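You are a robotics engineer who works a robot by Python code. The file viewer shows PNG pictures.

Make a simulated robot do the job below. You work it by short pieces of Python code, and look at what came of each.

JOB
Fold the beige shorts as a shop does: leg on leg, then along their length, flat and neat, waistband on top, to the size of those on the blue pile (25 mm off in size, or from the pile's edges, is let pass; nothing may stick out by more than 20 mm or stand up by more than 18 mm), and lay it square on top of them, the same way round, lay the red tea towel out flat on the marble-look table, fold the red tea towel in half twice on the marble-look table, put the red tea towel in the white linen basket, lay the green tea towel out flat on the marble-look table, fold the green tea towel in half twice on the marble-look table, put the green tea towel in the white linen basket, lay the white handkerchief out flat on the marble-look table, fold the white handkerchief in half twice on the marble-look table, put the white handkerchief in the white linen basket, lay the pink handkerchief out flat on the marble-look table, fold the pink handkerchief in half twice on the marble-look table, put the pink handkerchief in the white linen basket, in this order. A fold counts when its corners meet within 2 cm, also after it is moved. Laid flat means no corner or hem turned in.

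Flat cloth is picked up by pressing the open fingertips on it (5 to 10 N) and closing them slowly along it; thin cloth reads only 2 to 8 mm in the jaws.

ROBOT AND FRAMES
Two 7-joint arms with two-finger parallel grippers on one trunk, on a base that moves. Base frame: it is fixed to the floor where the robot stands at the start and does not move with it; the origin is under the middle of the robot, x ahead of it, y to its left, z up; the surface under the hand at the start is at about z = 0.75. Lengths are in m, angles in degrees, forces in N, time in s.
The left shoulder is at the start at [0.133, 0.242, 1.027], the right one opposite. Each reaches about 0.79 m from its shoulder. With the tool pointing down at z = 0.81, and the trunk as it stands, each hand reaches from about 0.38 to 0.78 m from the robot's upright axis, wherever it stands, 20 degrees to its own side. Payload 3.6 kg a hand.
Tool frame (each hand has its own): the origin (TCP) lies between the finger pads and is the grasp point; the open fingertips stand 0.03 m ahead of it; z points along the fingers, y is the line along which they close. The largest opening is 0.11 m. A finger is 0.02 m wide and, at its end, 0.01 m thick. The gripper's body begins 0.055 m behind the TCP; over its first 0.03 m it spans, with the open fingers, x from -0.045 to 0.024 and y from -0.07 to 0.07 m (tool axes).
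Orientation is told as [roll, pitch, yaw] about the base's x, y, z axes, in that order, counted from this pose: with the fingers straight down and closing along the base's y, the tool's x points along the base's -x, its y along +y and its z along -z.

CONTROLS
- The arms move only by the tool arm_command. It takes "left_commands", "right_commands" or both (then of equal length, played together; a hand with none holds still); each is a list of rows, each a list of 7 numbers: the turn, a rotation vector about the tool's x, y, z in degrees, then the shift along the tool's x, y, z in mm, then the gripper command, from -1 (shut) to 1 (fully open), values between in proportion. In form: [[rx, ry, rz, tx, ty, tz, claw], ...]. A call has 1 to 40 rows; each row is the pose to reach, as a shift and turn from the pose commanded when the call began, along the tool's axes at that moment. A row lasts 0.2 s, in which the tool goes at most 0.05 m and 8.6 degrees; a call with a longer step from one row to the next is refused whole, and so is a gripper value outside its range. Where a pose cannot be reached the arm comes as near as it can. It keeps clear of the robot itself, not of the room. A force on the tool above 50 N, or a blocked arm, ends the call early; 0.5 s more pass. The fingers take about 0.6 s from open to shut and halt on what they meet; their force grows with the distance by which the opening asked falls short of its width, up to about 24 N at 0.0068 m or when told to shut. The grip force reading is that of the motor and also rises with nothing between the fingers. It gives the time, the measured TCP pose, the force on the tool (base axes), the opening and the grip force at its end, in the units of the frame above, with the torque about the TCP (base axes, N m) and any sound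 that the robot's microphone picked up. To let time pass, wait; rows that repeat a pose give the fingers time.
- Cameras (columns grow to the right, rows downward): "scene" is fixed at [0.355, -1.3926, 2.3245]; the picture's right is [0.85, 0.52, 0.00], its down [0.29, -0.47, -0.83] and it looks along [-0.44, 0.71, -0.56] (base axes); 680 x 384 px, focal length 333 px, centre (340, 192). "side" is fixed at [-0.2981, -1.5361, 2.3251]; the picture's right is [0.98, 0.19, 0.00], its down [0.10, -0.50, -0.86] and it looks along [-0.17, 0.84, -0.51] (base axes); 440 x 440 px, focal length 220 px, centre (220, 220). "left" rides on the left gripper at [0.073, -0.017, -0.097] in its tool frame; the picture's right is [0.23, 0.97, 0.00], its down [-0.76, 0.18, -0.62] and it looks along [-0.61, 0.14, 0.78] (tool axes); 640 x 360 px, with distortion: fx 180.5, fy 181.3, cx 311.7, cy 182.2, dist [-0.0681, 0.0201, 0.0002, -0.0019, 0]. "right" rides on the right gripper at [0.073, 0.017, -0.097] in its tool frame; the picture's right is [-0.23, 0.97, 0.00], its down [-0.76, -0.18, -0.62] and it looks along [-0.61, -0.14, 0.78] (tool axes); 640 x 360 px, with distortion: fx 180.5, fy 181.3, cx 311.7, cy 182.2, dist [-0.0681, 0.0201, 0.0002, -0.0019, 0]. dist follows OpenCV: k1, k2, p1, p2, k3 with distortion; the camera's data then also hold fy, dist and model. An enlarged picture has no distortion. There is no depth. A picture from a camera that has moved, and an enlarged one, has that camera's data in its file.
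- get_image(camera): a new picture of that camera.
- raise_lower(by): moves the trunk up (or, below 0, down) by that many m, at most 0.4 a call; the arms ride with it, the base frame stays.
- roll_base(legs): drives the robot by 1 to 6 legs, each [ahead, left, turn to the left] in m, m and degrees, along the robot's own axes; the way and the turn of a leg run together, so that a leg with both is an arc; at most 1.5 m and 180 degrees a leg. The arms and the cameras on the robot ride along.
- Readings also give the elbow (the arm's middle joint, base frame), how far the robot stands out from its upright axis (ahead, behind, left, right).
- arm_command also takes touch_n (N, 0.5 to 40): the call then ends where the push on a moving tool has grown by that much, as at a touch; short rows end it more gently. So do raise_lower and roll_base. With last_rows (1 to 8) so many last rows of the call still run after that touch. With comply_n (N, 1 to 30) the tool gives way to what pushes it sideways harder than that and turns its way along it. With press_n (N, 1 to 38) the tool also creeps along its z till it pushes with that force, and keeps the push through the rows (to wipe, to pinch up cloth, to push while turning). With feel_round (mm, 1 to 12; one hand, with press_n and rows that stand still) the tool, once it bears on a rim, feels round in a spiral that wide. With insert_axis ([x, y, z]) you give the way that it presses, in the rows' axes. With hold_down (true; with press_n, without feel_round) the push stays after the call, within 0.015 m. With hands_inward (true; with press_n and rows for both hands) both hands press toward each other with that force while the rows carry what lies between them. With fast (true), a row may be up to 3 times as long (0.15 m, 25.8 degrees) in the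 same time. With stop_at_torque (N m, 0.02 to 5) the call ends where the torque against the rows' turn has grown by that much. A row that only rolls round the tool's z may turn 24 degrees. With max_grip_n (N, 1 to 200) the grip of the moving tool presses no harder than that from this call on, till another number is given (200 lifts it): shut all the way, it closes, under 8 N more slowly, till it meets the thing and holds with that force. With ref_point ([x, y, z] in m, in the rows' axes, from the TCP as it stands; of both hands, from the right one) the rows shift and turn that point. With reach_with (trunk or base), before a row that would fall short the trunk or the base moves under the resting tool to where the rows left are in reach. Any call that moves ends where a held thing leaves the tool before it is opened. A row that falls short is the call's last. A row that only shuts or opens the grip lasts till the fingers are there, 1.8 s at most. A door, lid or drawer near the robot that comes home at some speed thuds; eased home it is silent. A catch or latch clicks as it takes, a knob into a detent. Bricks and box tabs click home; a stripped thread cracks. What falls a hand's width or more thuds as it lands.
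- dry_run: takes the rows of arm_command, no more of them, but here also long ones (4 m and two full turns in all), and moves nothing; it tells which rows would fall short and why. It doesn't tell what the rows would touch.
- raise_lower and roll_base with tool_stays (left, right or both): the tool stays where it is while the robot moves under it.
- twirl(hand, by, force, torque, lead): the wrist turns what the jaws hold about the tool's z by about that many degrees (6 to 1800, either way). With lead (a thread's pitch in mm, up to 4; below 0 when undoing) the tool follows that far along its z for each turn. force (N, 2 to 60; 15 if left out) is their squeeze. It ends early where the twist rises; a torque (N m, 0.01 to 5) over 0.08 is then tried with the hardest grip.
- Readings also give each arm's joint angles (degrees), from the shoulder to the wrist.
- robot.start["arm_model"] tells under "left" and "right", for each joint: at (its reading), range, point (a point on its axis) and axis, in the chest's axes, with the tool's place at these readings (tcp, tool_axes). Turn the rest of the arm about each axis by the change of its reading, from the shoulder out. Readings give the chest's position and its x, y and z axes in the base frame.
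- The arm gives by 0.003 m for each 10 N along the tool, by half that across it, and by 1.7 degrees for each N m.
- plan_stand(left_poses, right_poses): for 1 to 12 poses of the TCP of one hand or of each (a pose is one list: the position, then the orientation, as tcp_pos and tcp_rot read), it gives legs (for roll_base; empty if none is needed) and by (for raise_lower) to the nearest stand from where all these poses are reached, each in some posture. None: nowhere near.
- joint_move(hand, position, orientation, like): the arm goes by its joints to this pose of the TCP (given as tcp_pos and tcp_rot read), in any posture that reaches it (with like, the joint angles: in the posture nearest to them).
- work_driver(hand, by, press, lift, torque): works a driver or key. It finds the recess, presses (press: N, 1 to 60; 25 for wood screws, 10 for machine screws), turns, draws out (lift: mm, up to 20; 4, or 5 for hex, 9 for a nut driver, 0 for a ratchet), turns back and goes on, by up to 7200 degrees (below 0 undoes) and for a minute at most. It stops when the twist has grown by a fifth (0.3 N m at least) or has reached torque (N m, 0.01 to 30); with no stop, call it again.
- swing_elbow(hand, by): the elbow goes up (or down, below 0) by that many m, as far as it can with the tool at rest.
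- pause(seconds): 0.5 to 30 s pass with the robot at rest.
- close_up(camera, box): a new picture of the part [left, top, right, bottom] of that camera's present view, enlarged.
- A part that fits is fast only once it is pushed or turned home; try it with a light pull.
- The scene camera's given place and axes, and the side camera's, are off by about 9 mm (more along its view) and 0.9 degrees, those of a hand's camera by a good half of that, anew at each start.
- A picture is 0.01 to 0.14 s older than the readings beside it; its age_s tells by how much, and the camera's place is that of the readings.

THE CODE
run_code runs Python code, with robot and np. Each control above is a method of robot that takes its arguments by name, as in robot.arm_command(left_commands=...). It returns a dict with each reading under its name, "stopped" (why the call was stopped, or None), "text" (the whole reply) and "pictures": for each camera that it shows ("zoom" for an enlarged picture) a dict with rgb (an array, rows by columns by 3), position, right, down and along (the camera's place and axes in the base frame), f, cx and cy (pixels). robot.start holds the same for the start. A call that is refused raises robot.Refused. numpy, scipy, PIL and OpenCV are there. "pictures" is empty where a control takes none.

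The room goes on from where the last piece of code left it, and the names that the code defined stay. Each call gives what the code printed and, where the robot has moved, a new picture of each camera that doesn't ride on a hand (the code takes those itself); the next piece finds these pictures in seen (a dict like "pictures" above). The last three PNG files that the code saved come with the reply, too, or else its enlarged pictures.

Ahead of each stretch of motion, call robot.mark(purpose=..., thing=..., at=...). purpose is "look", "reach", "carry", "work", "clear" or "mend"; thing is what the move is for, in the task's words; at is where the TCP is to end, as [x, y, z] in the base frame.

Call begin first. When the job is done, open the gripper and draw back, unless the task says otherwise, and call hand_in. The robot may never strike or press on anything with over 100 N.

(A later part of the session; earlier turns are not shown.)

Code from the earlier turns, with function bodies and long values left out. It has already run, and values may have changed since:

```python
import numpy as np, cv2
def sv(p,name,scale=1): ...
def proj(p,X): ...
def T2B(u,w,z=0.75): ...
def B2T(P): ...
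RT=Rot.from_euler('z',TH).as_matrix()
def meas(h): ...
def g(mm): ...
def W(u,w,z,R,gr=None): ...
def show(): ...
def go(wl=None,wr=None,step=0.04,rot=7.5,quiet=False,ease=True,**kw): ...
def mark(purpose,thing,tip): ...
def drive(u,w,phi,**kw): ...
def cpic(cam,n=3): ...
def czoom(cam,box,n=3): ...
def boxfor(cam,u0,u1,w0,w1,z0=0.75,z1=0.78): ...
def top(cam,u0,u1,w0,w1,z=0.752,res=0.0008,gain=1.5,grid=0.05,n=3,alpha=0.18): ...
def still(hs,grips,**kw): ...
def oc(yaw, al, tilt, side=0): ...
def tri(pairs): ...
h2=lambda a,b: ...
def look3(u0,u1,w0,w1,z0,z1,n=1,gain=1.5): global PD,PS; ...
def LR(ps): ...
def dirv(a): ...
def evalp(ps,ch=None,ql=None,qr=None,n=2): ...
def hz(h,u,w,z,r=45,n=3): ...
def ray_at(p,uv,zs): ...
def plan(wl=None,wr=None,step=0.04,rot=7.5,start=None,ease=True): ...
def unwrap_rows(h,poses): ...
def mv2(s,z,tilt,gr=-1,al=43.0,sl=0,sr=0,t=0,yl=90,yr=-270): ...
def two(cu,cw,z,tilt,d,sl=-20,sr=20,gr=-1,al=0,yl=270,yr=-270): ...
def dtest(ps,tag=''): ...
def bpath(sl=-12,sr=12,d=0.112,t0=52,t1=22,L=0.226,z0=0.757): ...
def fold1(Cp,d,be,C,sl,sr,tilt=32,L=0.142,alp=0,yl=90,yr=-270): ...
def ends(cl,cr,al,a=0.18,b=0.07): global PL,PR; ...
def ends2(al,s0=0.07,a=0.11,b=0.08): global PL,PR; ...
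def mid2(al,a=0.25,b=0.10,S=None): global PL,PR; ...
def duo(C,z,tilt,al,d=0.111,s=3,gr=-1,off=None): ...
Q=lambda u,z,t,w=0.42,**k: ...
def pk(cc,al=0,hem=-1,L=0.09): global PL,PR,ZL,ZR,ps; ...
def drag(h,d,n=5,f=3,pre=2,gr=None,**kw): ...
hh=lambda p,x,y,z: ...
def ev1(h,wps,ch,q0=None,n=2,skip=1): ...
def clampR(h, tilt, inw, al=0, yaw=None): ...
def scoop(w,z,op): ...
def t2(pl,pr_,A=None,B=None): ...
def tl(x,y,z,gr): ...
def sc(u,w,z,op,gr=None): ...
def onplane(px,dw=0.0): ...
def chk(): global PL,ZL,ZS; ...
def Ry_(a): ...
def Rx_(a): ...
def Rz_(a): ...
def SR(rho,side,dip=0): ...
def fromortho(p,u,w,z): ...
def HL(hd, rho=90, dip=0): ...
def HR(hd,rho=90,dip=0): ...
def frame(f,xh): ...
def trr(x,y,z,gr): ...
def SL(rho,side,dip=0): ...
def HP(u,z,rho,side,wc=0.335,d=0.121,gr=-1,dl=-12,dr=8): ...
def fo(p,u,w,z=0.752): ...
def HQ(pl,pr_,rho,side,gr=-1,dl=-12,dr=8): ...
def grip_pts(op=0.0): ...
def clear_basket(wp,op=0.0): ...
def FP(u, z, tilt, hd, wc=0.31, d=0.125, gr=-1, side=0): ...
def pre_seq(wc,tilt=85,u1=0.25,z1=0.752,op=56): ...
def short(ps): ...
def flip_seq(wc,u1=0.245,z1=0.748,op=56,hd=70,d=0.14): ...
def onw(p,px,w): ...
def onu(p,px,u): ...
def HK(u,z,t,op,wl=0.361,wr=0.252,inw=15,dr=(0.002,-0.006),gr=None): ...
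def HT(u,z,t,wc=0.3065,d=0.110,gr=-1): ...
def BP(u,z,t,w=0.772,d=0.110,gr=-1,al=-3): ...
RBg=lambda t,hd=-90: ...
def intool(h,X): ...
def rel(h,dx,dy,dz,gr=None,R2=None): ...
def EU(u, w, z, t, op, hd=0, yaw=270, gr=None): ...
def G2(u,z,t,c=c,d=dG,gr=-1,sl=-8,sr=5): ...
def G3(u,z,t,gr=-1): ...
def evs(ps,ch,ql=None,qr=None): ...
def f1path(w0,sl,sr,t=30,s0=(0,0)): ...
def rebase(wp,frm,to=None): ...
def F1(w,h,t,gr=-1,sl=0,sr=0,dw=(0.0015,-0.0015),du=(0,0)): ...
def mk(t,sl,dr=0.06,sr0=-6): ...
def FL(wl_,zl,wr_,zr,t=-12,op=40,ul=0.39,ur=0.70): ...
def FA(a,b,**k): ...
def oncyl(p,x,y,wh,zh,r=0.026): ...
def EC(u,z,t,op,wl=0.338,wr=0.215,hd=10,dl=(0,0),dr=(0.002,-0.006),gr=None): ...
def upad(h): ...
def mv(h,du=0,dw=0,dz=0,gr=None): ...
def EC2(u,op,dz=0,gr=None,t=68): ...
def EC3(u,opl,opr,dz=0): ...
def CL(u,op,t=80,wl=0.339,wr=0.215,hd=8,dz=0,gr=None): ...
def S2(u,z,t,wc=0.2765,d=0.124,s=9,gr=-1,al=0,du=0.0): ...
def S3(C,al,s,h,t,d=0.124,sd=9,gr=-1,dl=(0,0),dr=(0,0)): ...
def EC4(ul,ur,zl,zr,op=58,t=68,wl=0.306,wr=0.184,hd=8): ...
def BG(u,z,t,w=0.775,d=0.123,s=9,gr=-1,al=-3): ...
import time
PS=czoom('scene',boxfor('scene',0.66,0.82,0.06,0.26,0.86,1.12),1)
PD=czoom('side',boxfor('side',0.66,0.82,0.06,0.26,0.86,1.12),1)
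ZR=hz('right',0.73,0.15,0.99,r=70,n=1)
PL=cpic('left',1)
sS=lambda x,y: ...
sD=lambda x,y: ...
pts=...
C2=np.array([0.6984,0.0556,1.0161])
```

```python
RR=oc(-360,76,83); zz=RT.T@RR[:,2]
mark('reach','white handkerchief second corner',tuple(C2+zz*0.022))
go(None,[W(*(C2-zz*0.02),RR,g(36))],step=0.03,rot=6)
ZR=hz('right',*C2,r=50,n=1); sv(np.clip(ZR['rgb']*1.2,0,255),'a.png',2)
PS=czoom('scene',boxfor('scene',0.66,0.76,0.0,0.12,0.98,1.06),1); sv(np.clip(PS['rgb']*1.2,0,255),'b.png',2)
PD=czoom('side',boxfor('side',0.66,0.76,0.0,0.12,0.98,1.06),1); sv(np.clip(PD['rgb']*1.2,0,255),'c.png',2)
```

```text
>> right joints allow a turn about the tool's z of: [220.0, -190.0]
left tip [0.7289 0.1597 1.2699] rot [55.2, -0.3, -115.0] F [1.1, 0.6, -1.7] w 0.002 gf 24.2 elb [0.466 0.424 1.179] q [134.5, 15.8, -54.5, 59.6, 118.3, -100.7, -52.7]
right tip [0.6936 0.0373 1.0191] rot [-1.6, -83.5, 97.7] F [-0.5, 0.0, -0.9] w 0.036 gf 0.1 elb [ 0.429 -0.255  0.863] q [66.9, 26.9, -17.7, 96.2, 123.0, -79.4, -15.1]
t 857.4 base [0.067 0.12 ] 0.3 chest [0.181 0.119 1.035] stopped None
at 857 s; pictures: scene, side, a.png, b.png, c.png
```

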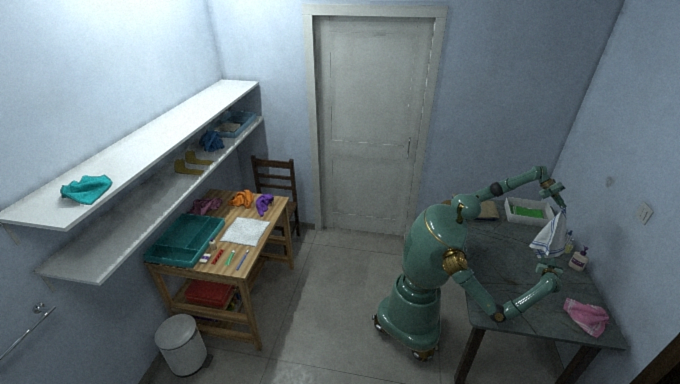

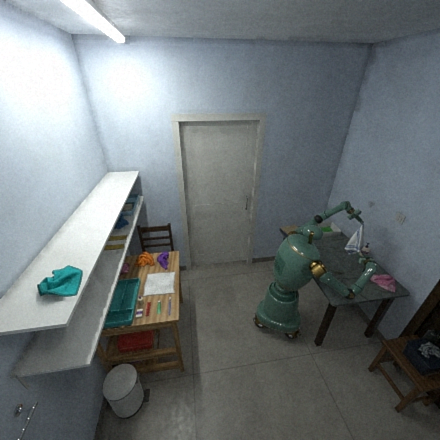

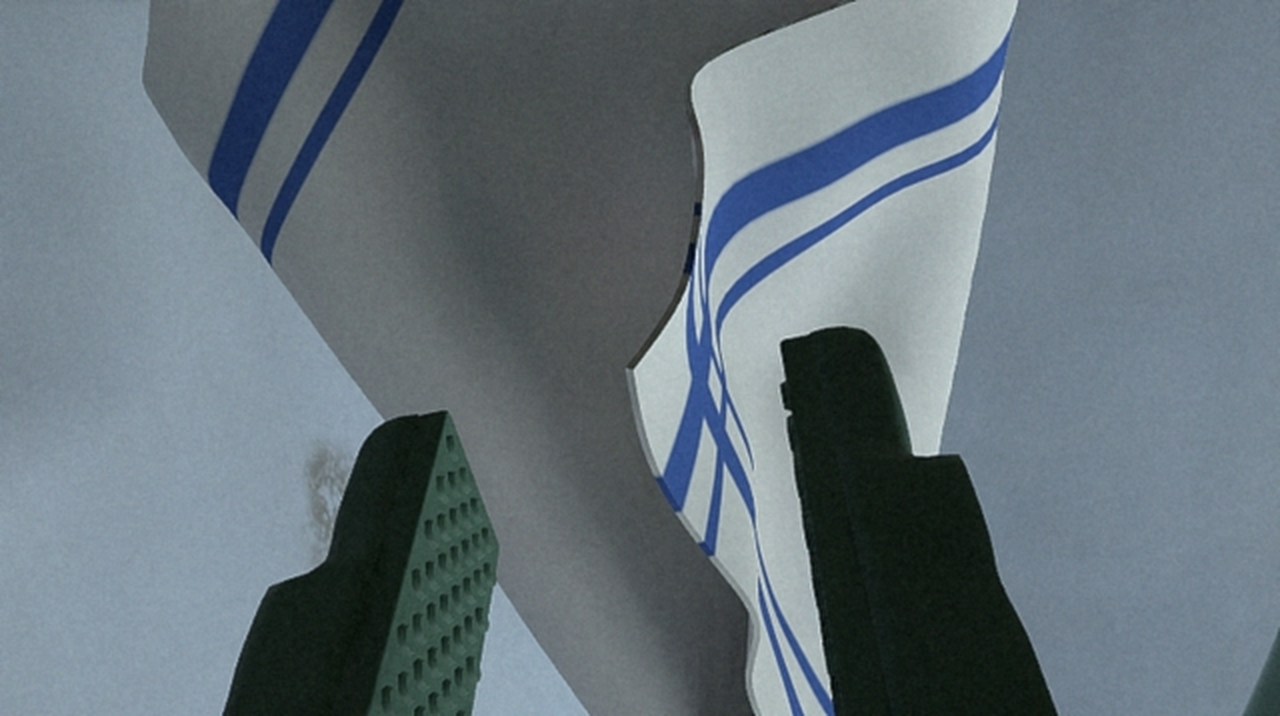

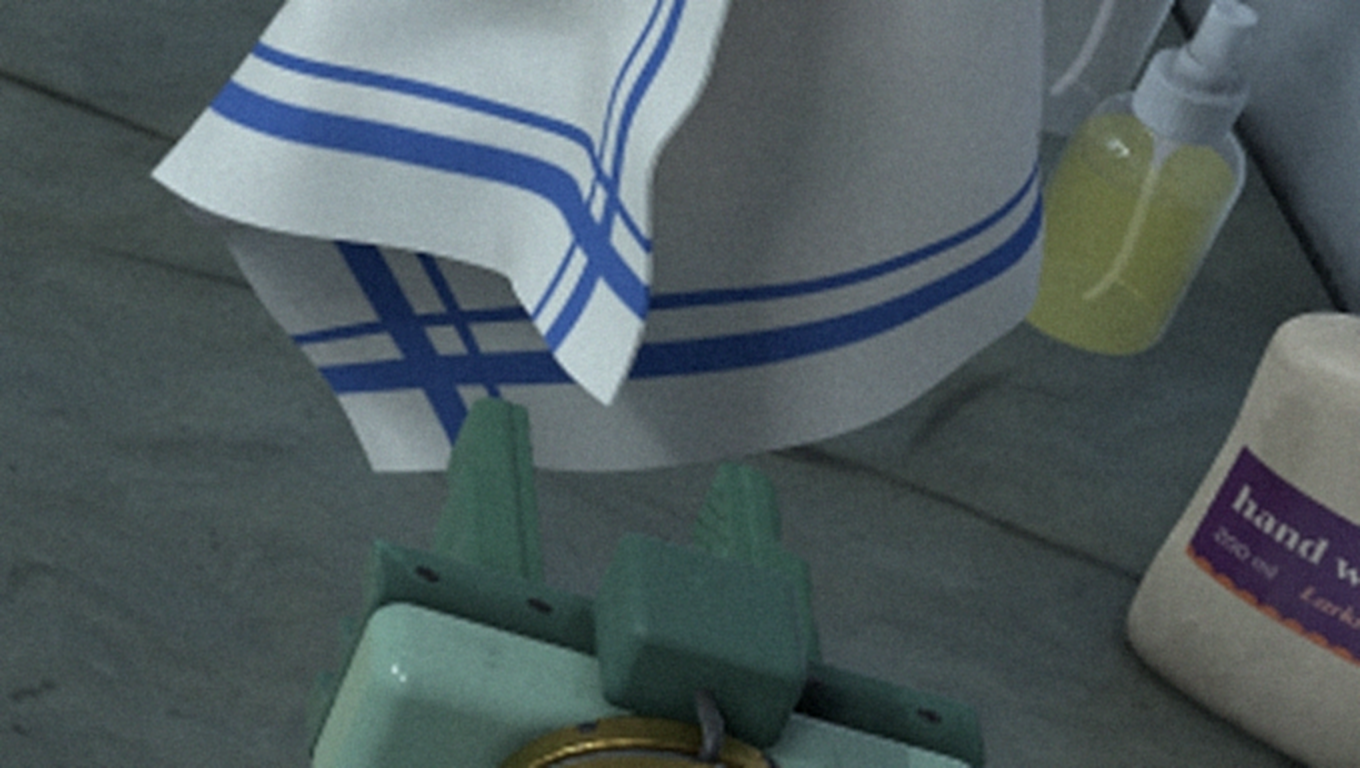

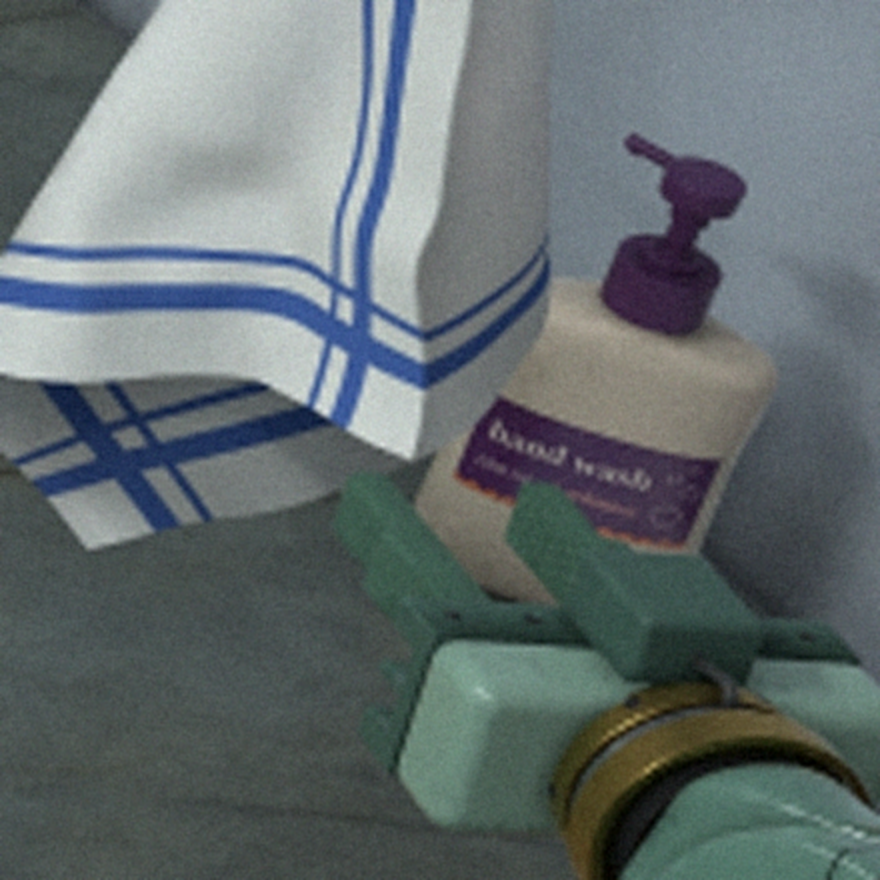

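```python
for k,a,b in (('corner',(630,370),(610,403)),('vert stripe',(668,495),(647,305)),('low stripe',(690,257),(556,345)),('cross',(703,385),(598,243))):
    X,e=t2(a,b,ZR,PS); print(k,X,e,intool('right',X))
p,R=meas('right')
for sx in(-0.01,0.01):
  for sy in (-0.018,0.018):
    X=p+R@np.array([sx,sy,0.03]); print(sx,sy,np.round(np.array(proj(ZR,X))*2),np.round(np.array(proj(PS,X))*2))
```

```text
corner [0.6997 0.0541 1.016 ] [0.4 0.4] [ 1.1 -1.9 18. ]
vert stripe [0.702  0.0623 1.0384] [0.5 0.5] [-22.1  -2.2  24. ]
low stripe [0.6967 0.0778 1.01  ] [0.8 0.8] [ 4.5  6.8 40.9]
cross [0.7014 0.0874 1.0327] [0.2 0.2] [-19.2   4.4  48.7]
-0.01 -0.018 [519. 546.] [716. 433.]
-0.01 0.018 [809. 490.] [529. 382.]
0.01 -0.018 [468. 406.] [684. 505.]
0.01 0.018 [781. 340.] [498. 454.]
at 857 s; pictures: none, as the robot has not moved
```

```python
go(None,[rel('right',-4.5,0.5,38,g(30))],step=0.015,quiet=True)
still(['right'],[g(21),g(14),-1]); show()
ZR=hz('right',*C2,r=60,n=1); sv(np.clip(ZR['rgb']*1.2,0,255),'a.png',2)
PS=czoom('scene',boxfor('scene',0.66,0.76,0.0,0.14,0.98,1.08),1); sv(np.clip(PS['rgb']*1.2,0,255),'b.png',2)
```

```text
>> right joints allow a turn about the tool's z of: [230.0, -170.0]
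  >> left_mean force: [1.24, 0.76, -1.83] | right_mean force: [-0.47, 0.11, -1.31] | right joints allow a turn about the tool's z of: [230.0, -170.0]
left tip [0.729  0.1598 1.2698] rot [55.2, -0.3, -115.0] F [1.2, 0.8, -1.9] w 0.002 gf 23.7 elb [0.466 0.424 1.179] q [134.5, 15.8, -54.5, 59.6, 118.3, -100.7, -52.7]
right tip [0.7022 0.0747 1.0188] rot [0.2, -83.4, 95.9] F [-0.5, 0.1, -1.3] w 0.002 gf 24.4 elb [ 0.443 -0.228  0.862] q [68.6, 21.8, -20.0, 94.6, 117.2, -77.6, -13.9]
t 859.6 base [0.067 0.12 ] 0.3 chest [0.181 0.119 1.035] stopped None
at 860 s; pictures: scene, side, a.png, b.png
```

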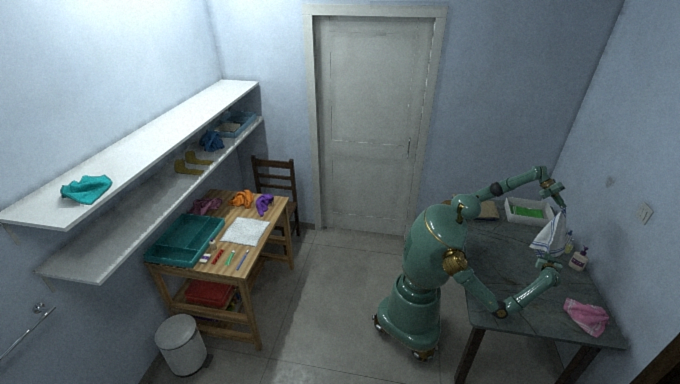

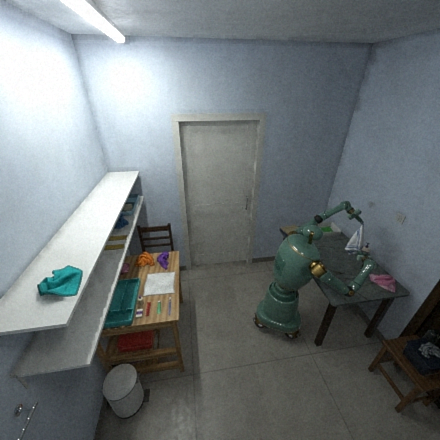

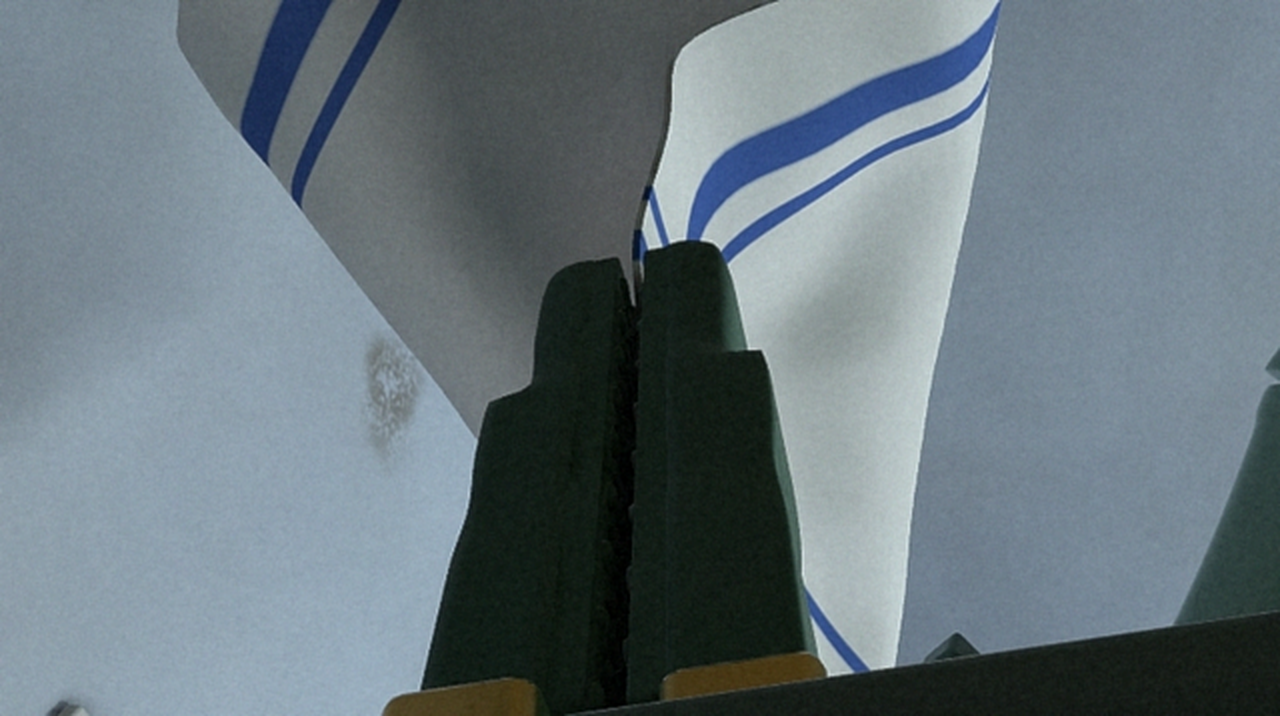

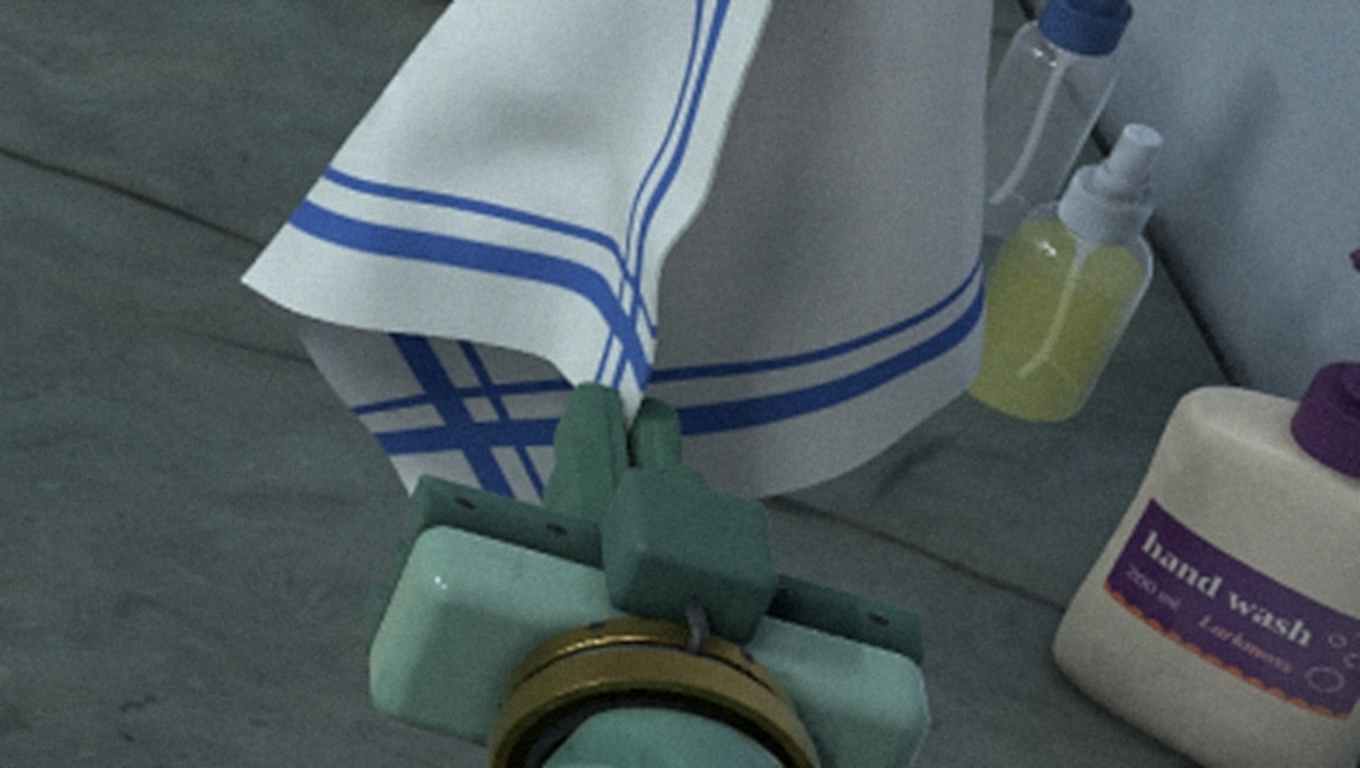

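```python
def H2(u,z,t,wc=0.15,d=0.262,sl=33,sr=13,gr=-1,al=0):
    n=dirv(al+90); c=np.array([u,wc])
    return (W(*(c+n*d/2),z+0.003,oc(270,al,t,-sl),gr),W(*(c-n*d/2),z-0.003,oc(-270,al,t,sr),gr))
l2=[W(0.755,0.205,1.235,oc(270,-28,58,-12),-1),W(0.80,0.24,1.17,oc(270,-10,62,-25),-1)]
r2=[W(0.74,0.03,1.05,oc(-330,50,72,5),-1),W(0.795,0.0,1.09,oc(-295,20,64,10),-1)]
ps_=list(zip(l2,r2))+[H2(0.86,1.11,65,0.12)]
res=plan(*LR(ps_))
print([round(float(np.linalg.norm((a[0]+0.03*a[1][:,2])-(b[0]+0.03*b[1][:,2]))),3) for a,b in zip(res['left'],res['right'])])
print(short(ps_),evalp(ps_))
print(res['left'][-1][0],ps_[-1][0][0])
```

```text
[0.241, 0.236, 0.231, 0.227, 0.224, 0.222, 0.219, 0.219, 0.222, 0.227, 0.232, 0.237, 0.239]
(13, '--', 'every row is in reach')  l e0.000/0 marg [39, 43, 93, 63, 49, 67, 115] minelbz 1.03 r e0.000/0 marg [70, 42, 106, 44, 57, 71, 139] minelbz 0.89 gap 0.338
[0.7222886  0.53000017 1.113     ] [0.7222886  0.53000017 1.113     ]
at 860 s; pictures: scene, side
```

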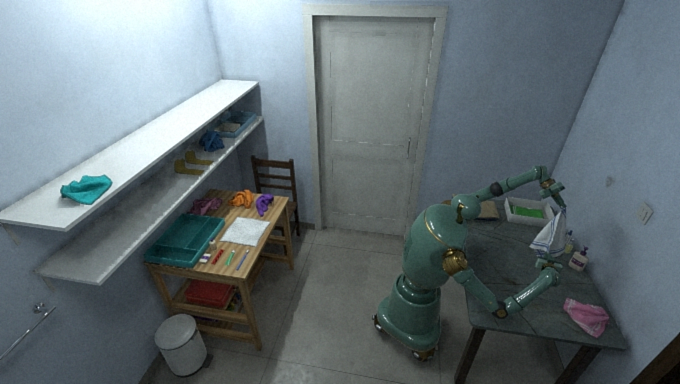

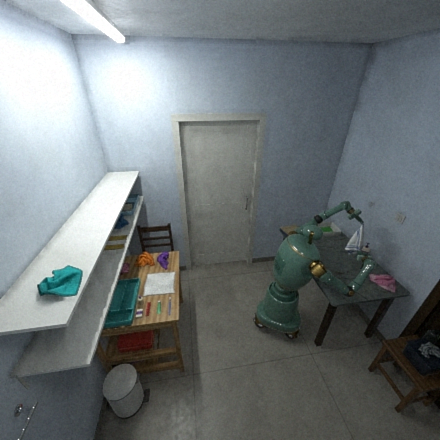

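```python
l2=[W(0.745,0.205,1.24,oc(270,-28,58,-12),-1),W(0.78,0.24,1.175,oc(270,-10,62,-25),-1)]
r2=[W(0.73,0.035,1.055,oc(-330,50,72,5),-1),W(0.775,0.0,1.10,oc(-295,20,64,10),-1)]
ps_=list(zip(l2,r2))+[H2(0.82,1.12,63,0.12)]
res=plan(*LR(ps_))
print([round(float(np.linalg.norm(a[0]-b[0])),3) for a,b in zip(res['left'],res['right'])])
assert short(ps_)[1]=='--'
mark('carry','white handkerchief',(0.82,0.25,1.12))
go(*LR(ps_),step=0.03,rot=6,quiet=True)
mark('carry','white handkerchief',(0.51,0.28,1.12))
drive(-0.242,0.15,0)
time.sleep(2)
look3(0.42,0.62,-0.02,0.32,0.80,1.16,n=1,gain=1.3)
PL=cpic('left',1); PR=cpic('right',1); sv(np.clip(np.hstack([PL['rgb'],PR['rgb']])*1.2,0,255),'c.png',1.4)
```

```text
[0.265, 0.261, 0.257, 0.254, 0.252, 0.25, 0.248, 0.248, 0.25, 0.253, 0.257, 0.26, 0.262]
  >> left joints allow a turn about the tool's z of: [120.0, -220.0] | right joints allow a turn about the tool's z of: [230.0, -150.0]
left tip [0.5141 0.2766 1.1223] rot [67.0, -14.0, -100.5] F [1.6, 0.8, -2.3] w 0.002 gf 24.5 elb [0.164 0.547 1.042] q [107.3, 34.4, -53.2, 82.4, 91.9, -68.8, -46.8]
right tip [0.5113 0.0137 1.1163] rot [-63.4, -5.5, 121.0] F [0.1, 0.1, -1.3] w 0.002 gf 23.9 elb [ 0.184 -0.195  1.016] q [101.6, 22.3, -41.8, 88.0, 70.0, -98.5, -23.8]
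t 866.2 base [-0.243  0.151] -0.6 chest [-0.127  0.15   1.035] stopped None
at 868 s; pictures: scene, side, a.png, b.png, c.png
```

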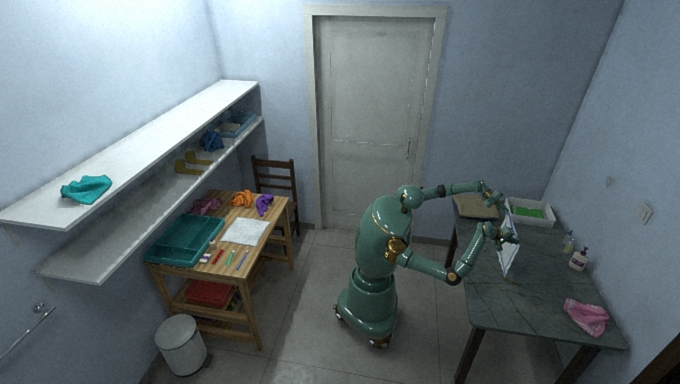

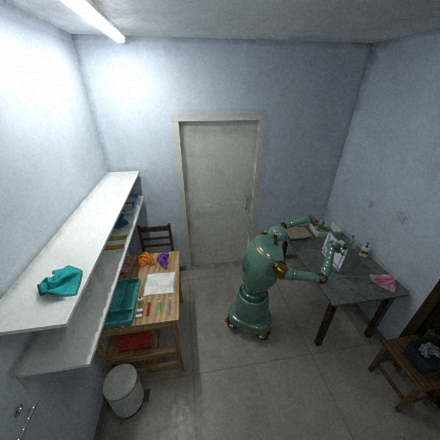

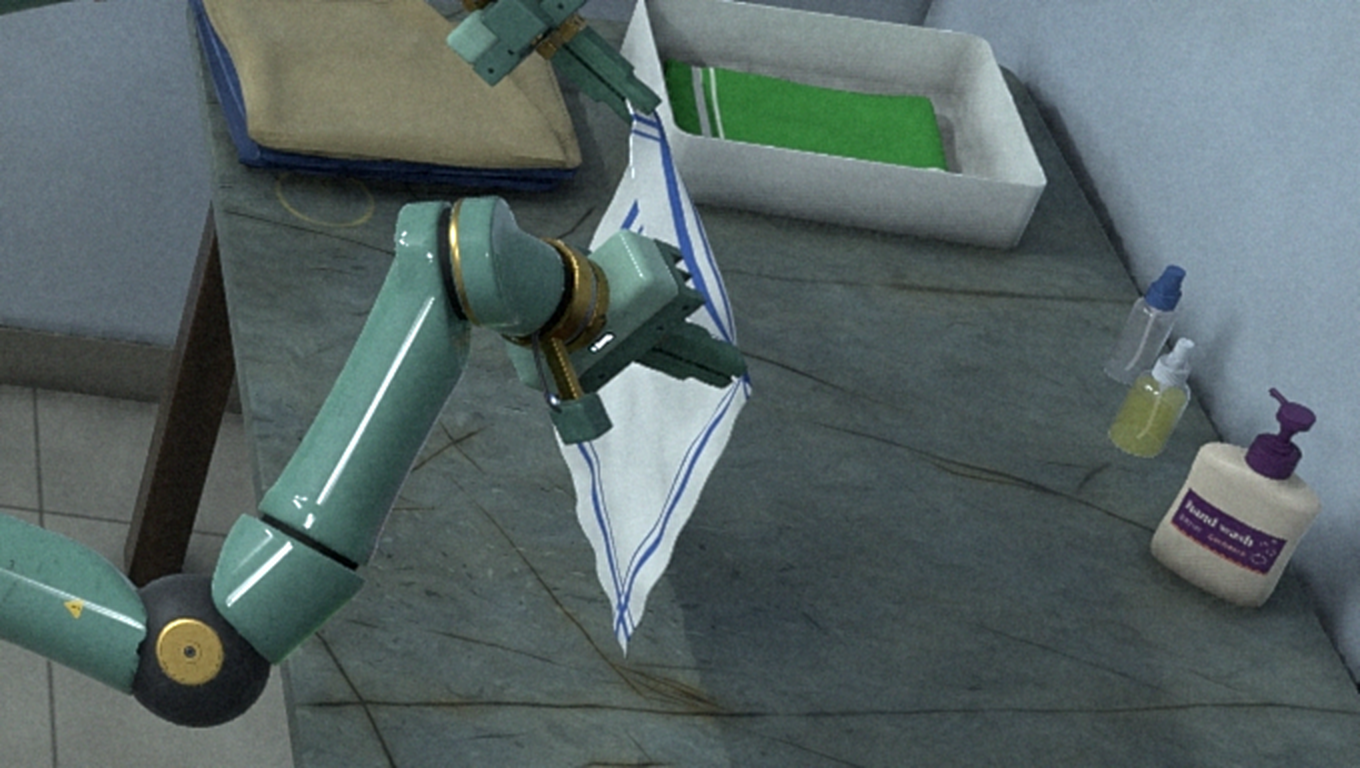

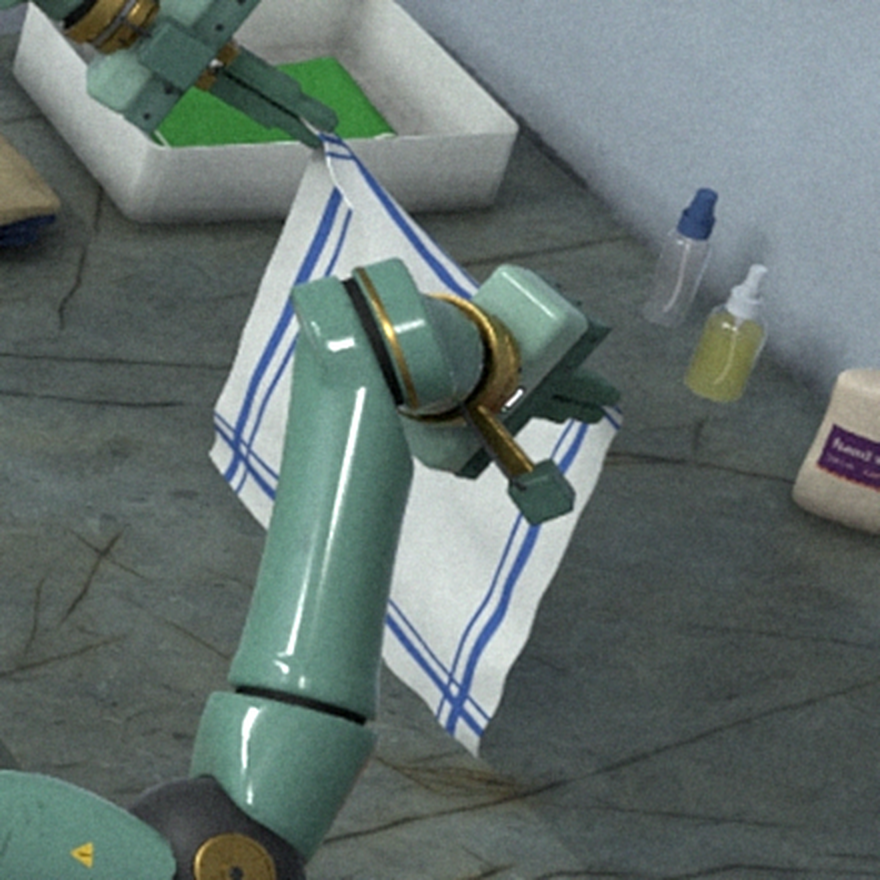

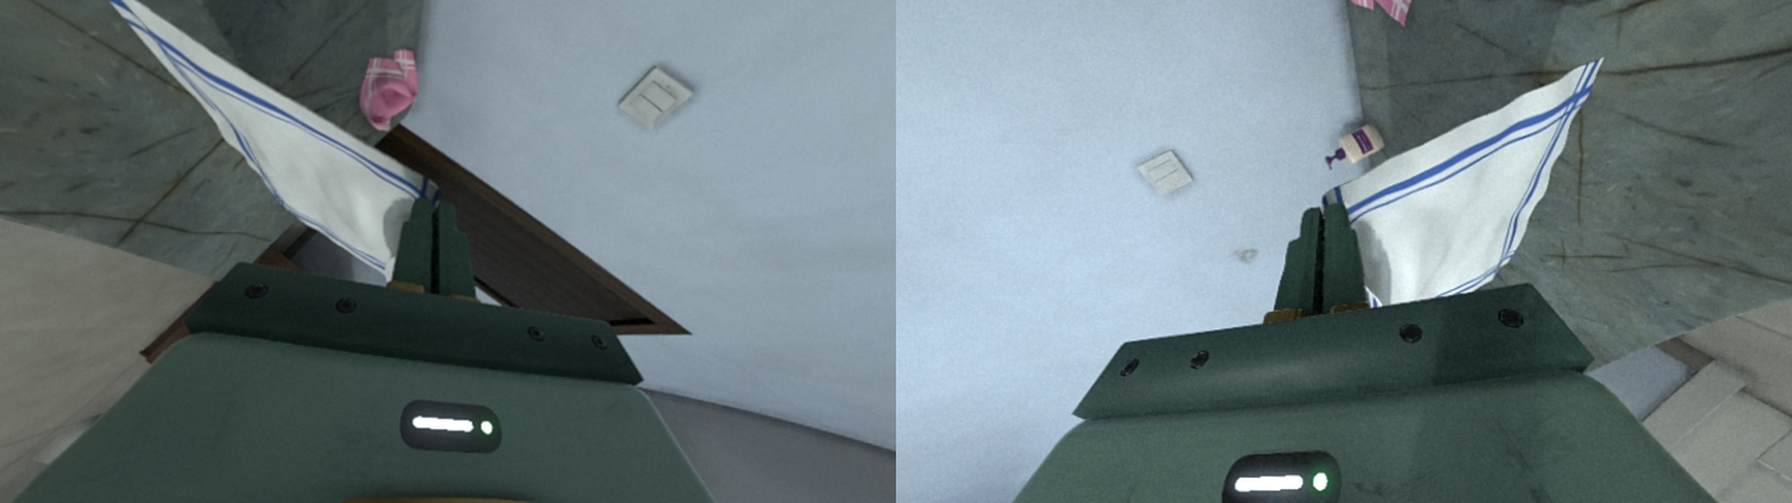

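```python
print(t2((625,657),(479,757),PS,PD))
print(tri([(PD,h2(209,452)),(PR,((1604-896)/1.4,58/1.4))]))
ps_=[H2(0.60,1.10,65),H2(0.675,1.065,68),H2(0.67,1.035,68),H2(0.625,1.012,66),H2(0.56,0.975,64),H2(0.49,0.915,62),H2(0.43,0.855,62),H2(0.385,0.805,63),H2(0.36,0.78,64),H2(0.349,0.771,65)]
print(short(ps_),evalp(ps_))
def lowest(wp,op=0.0):
    X=np.array([B2T(p) for p in wp[0]+grip_pts(op)@wp[1].T]); m=X[:,0]>0.305
    return round(float(X[m,2].min()),4) if m.any() else None
for a,b in ps_[-4:]: print(lowest(a),lowest(b),lowest(a,0.015),lowest(b,0.015))
```

```text
(array([ 0.5125, -0.0013,  0.8559]), array([0.6, 0.6]))
(array([ 0.3505, -0.0331,  1.1131]), array([79.4, 79.4]))
(17, 'L-', 'left hand would fall short: row 4, 5 (row 4: the arm is stretched; short by 0.003 m and 0.0 degrees; another posture of the arm reaches the last pose; with reach_with the robot looks for a place from which the rows are in reach)')  l e0.013/2 marg [56, 27, 95, 9, 65, 99, 59] minelbz 0.83 r e0.000/0 marg [58, 23, 96, 17, 100, 77, 99] minelbz 0.80 gap 0.336
0.8235 0.8265 0.8235 0.8265
0.781 0.792 0.781 0.7853
0.7714 0.7669 0.7646 0.7602
0.7624 0.7579 0.7556 0.7511
at 868 s; pictures: scene, side
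```

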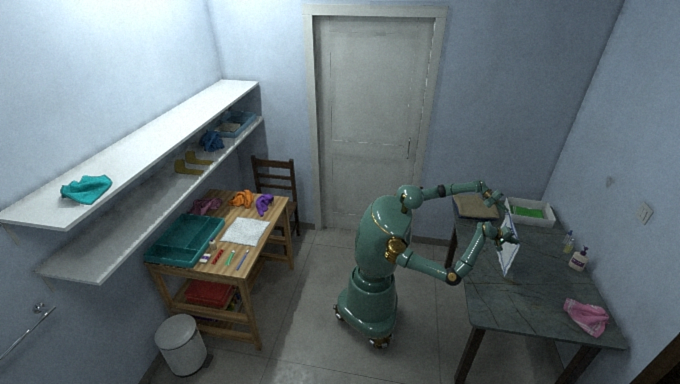

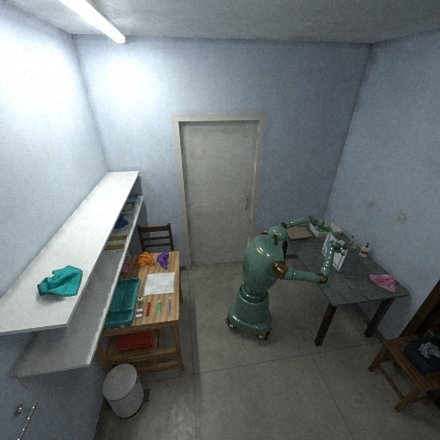

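```python
ps_=[H2(0.59,1.095,65),H2(0.652,1.05,68),H2(0.64,1.017,68),H2(0.595,0.995,66),H2(0.535,0.958,64),H2(0.475,0.908,62),H2(0.42,0.85,62),H2(0.382,0.805,63),H2(0.36,0.781,64),H2(0.349,0.772,65)]
s=short(ps_); print(s); assert s[1]=='--'
mark('work','white handkerchief, lay out flat',(0.349,0.28,0.772))
go(*LR(ps_),step=0.025,rot=5)
im=top('scene',0.28,0.68,-0.04,0.34,res=0.0006,n=1,gain=1.2); sv(im,'a.png',1.3)
PL=cpic('left',1); PR=cpic('right',1); sv(np.clip(np.vstack([PL['rgb'],PR['rgb']])*1.2,0,255),'c.png',1.5)
ps=czoom('scene',boxfor('scene',0.28,0.68,-0.04,0.34),1); sv(np.clip(ps['rgb']*1.2,0,255),'b.png',2)
```

```text
(16, '--', 'every row is in reach')
  >> left joints allow a turn about the tool's z of: [240.0, -250.0] | right joints allow a turn about the tool's z of: [140.0, -240.0]
left tip [0.3492 0.2805 0.7742] rot [68.6, -13.4, -100.4] F [1.5, 1.0, -2.3] w 0.002 gf 23.8 elb [-0.005  0.621  0.842] q [41.4, 51.3, -46.5, 122.8, 27.0, -37.4, -29.4]
right tip [0.3481 0.0194 0.7699] rot [-65.6, -5.5, 121.8] F [-0.2, -0.1, -1.4] w 0.002 gf 24.0 elb [ 0.007 -0.273  0.802] q [42.1, 39.3, -50.8, 127.3, 14.5, -73.4, -8.7]
t 874.1 base [-0.243  0.151] -0.6 chest [-0.128  0.15   1.035] stopped None
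at 874 s; pictures: scene, side, a.png, c.png, b.png
```

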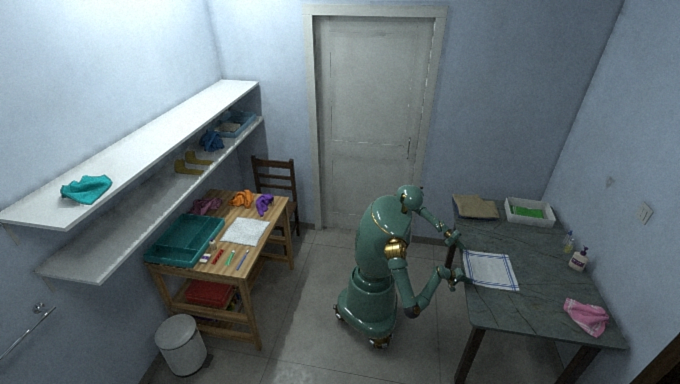

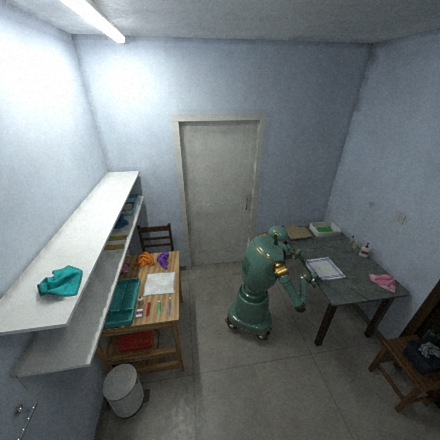

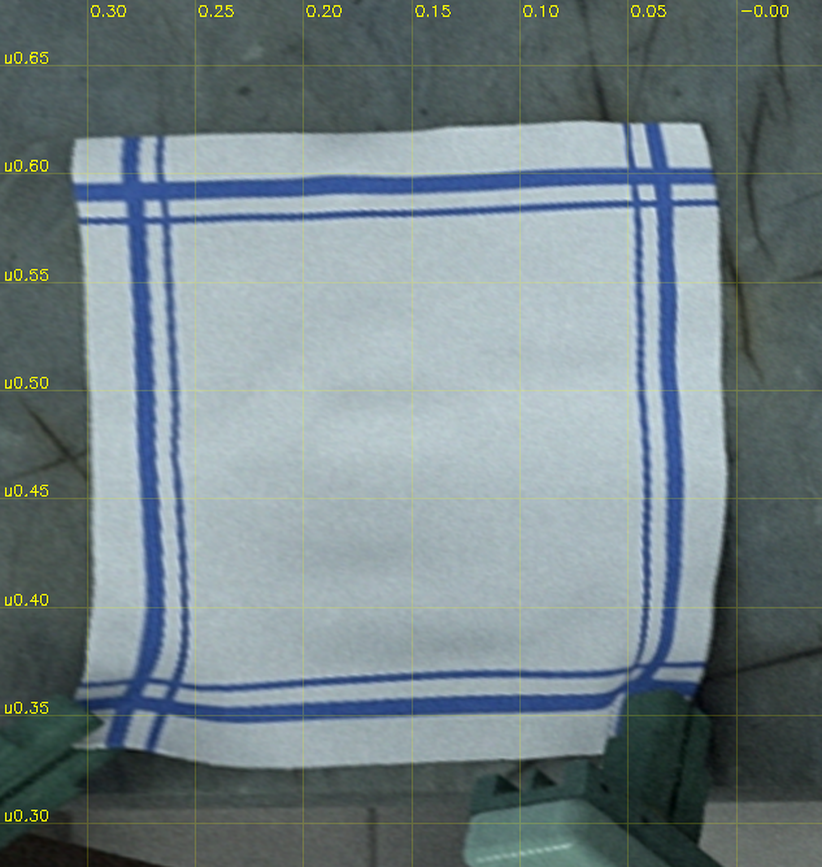

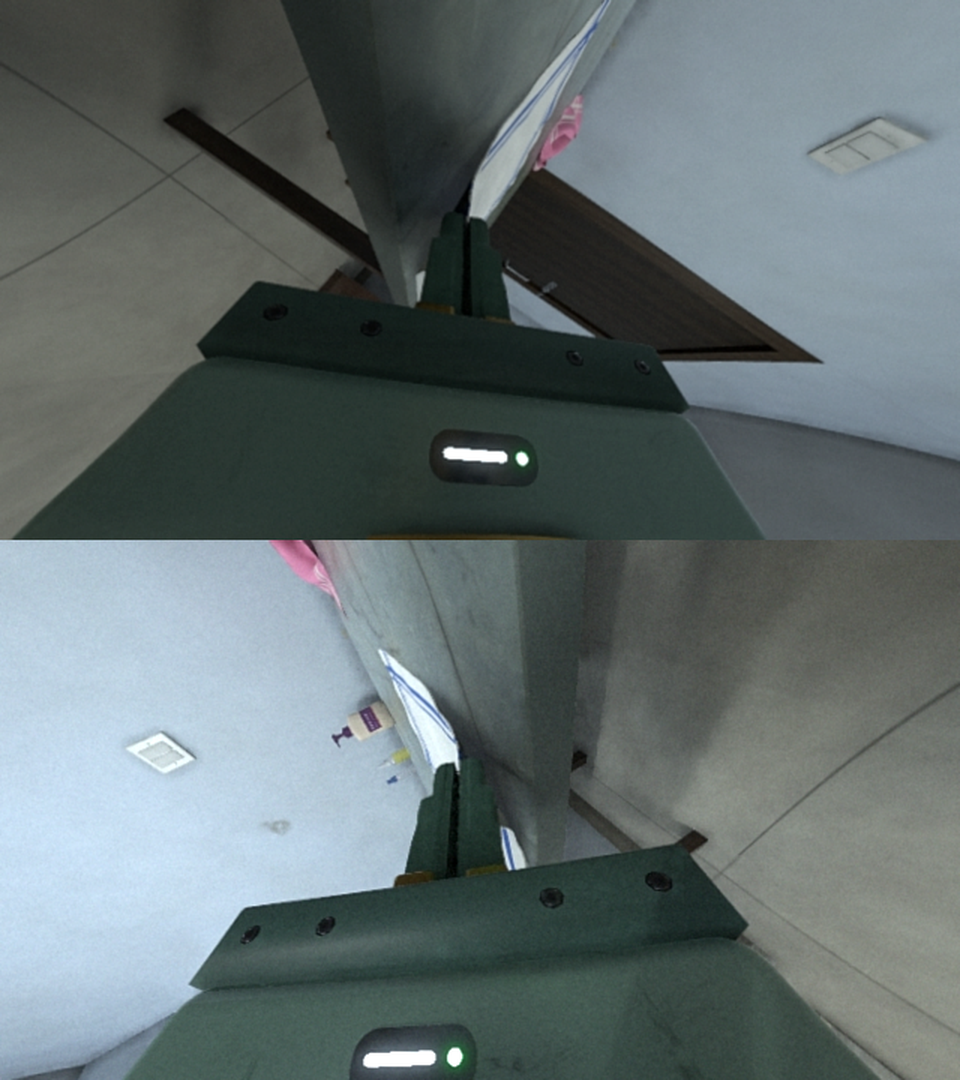

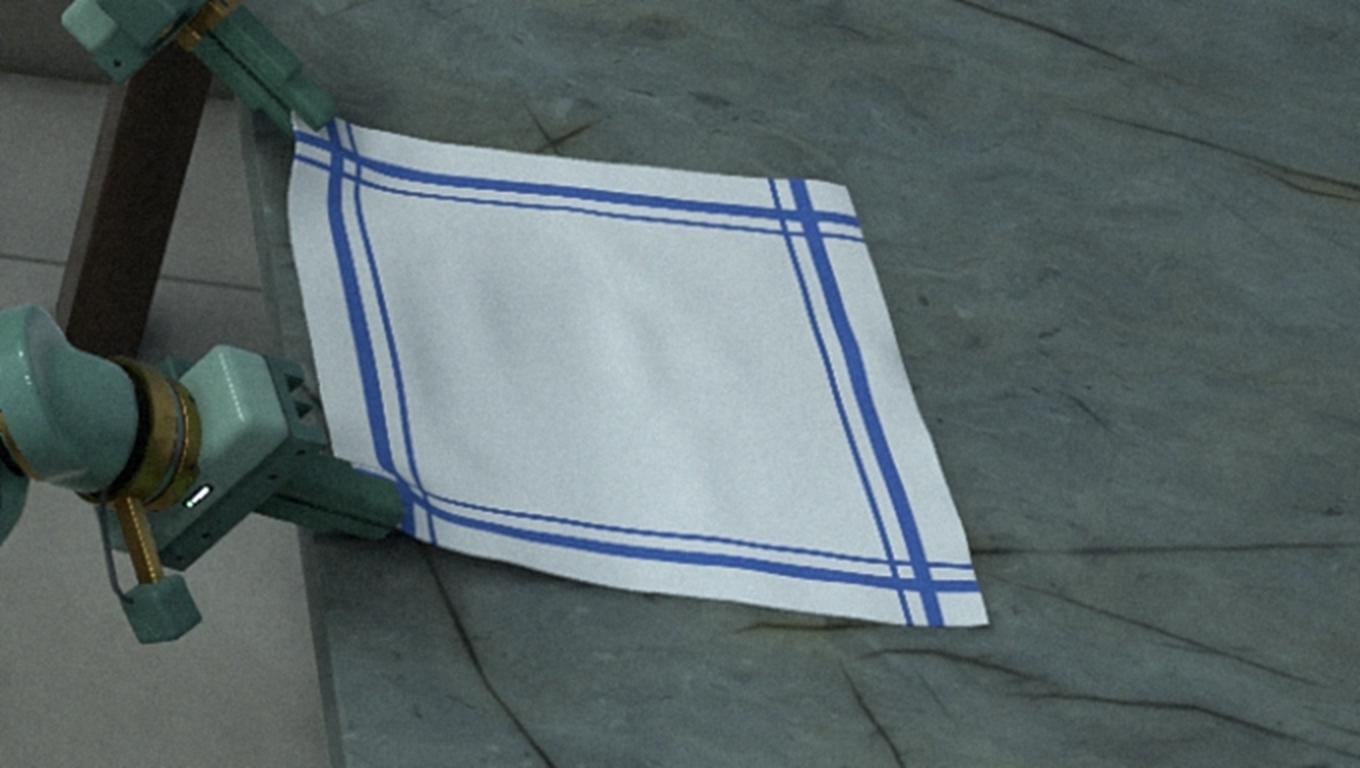

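```python
mark('clear','white handkerchief',(0.27,0.275,0.76))
still(['left','right'],[g(14),g(14)])
a0=(rel('left',0,0,-30,g(14)),rel('right',0,0,-30,g(14)))
a1=(W(0.296,0.296,0.785,oc(270,0,66,-18),g(26)),W(0.296,0.018,0.779,oc(-270,0,66,7),g(26)))
a2=EC4(0.292,0.293,0.785,0.779,op=58,t=68,wl=0.275,wr=0.033,hd=2)
ps_=[a0,a1,a2]
s=short(ps_); print(s,evalp(ps_)); assert s[1]=='--'
print([ (lowest(a,0.03),lowest(b,0.03)) for a,b in ps_])
go(*LR(ps_),step=0.02,rot=6)
time.sleep(1)
im=top('scene',0.28,0.68,-0.04,0.34,res=0.0006,n=2,gain=1.2); sv(im,'a.png',1.3)
ps=czoom('scene',boxfor('scene',0.28,0.68,-0.04,0.34),2); sv(np.clip(ps['rgb']*1.2,0,255),'b.png',2)
PL=cpic('left',2); PR=cpic('right',2); sv(np.clip(np.vstack([PL['rgb'],PR['rgb']])*1.2,0,255),'c.png',1.5)
```

```text
>> left_mean force: [1.51, 0.96, -2.12] | right_mean force: [-0.26, -0.02, -1.37] | left joints allow a turn about the tool's z of: [240.0, -250.0] | right joints allow a turn about the tool's z of: [140.0, -240.0]
(6, '--', 'every row is in reach')  l e0.000/0 marg [88, 50, 100, 5, 137, 77, 144] minelbz 0.74 r e0.000/0 marg [97, 53, 90, 7, 149, 71, 164] minelbz 0.76 gap 0.249
[(0.76, 0.7574), (0.7973, 0.8013), (None, None)]
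  >> left joints allow a turn about the tool's z of: [270.0, -100.0] | right joints allow a turn about the tool's z of: [130.0, -270.0]
left tip [0.2808 0.2754 0.7573] rot [68.1, 0.0, -72.1] F [0.8, 0.8, -2.4] w 0.0584 gf 0.2 elb [-0.071  0.512  0.743] q [21.7, 26.7, -46.9, 134.6, -7.2, -86.6, -11.6]
right tip [0.2817 0.0325 0.7526] rot [-68.1, -0.2, 111.9] F [-0.4, -0.1, -1.4] w 0.0584 gf 0.1 elb [-0.037 -0.229  0.758] q [30.7, 30.4, -56.9, 132.6, -4.3, -92.9, -0.5]
t 877.7 base [-0.243  0.151] -0.6 chest [-0.129  0.15   1.035] stopped None
at 878 s; pictures: scene, side, a.png, b.png, c.png
```

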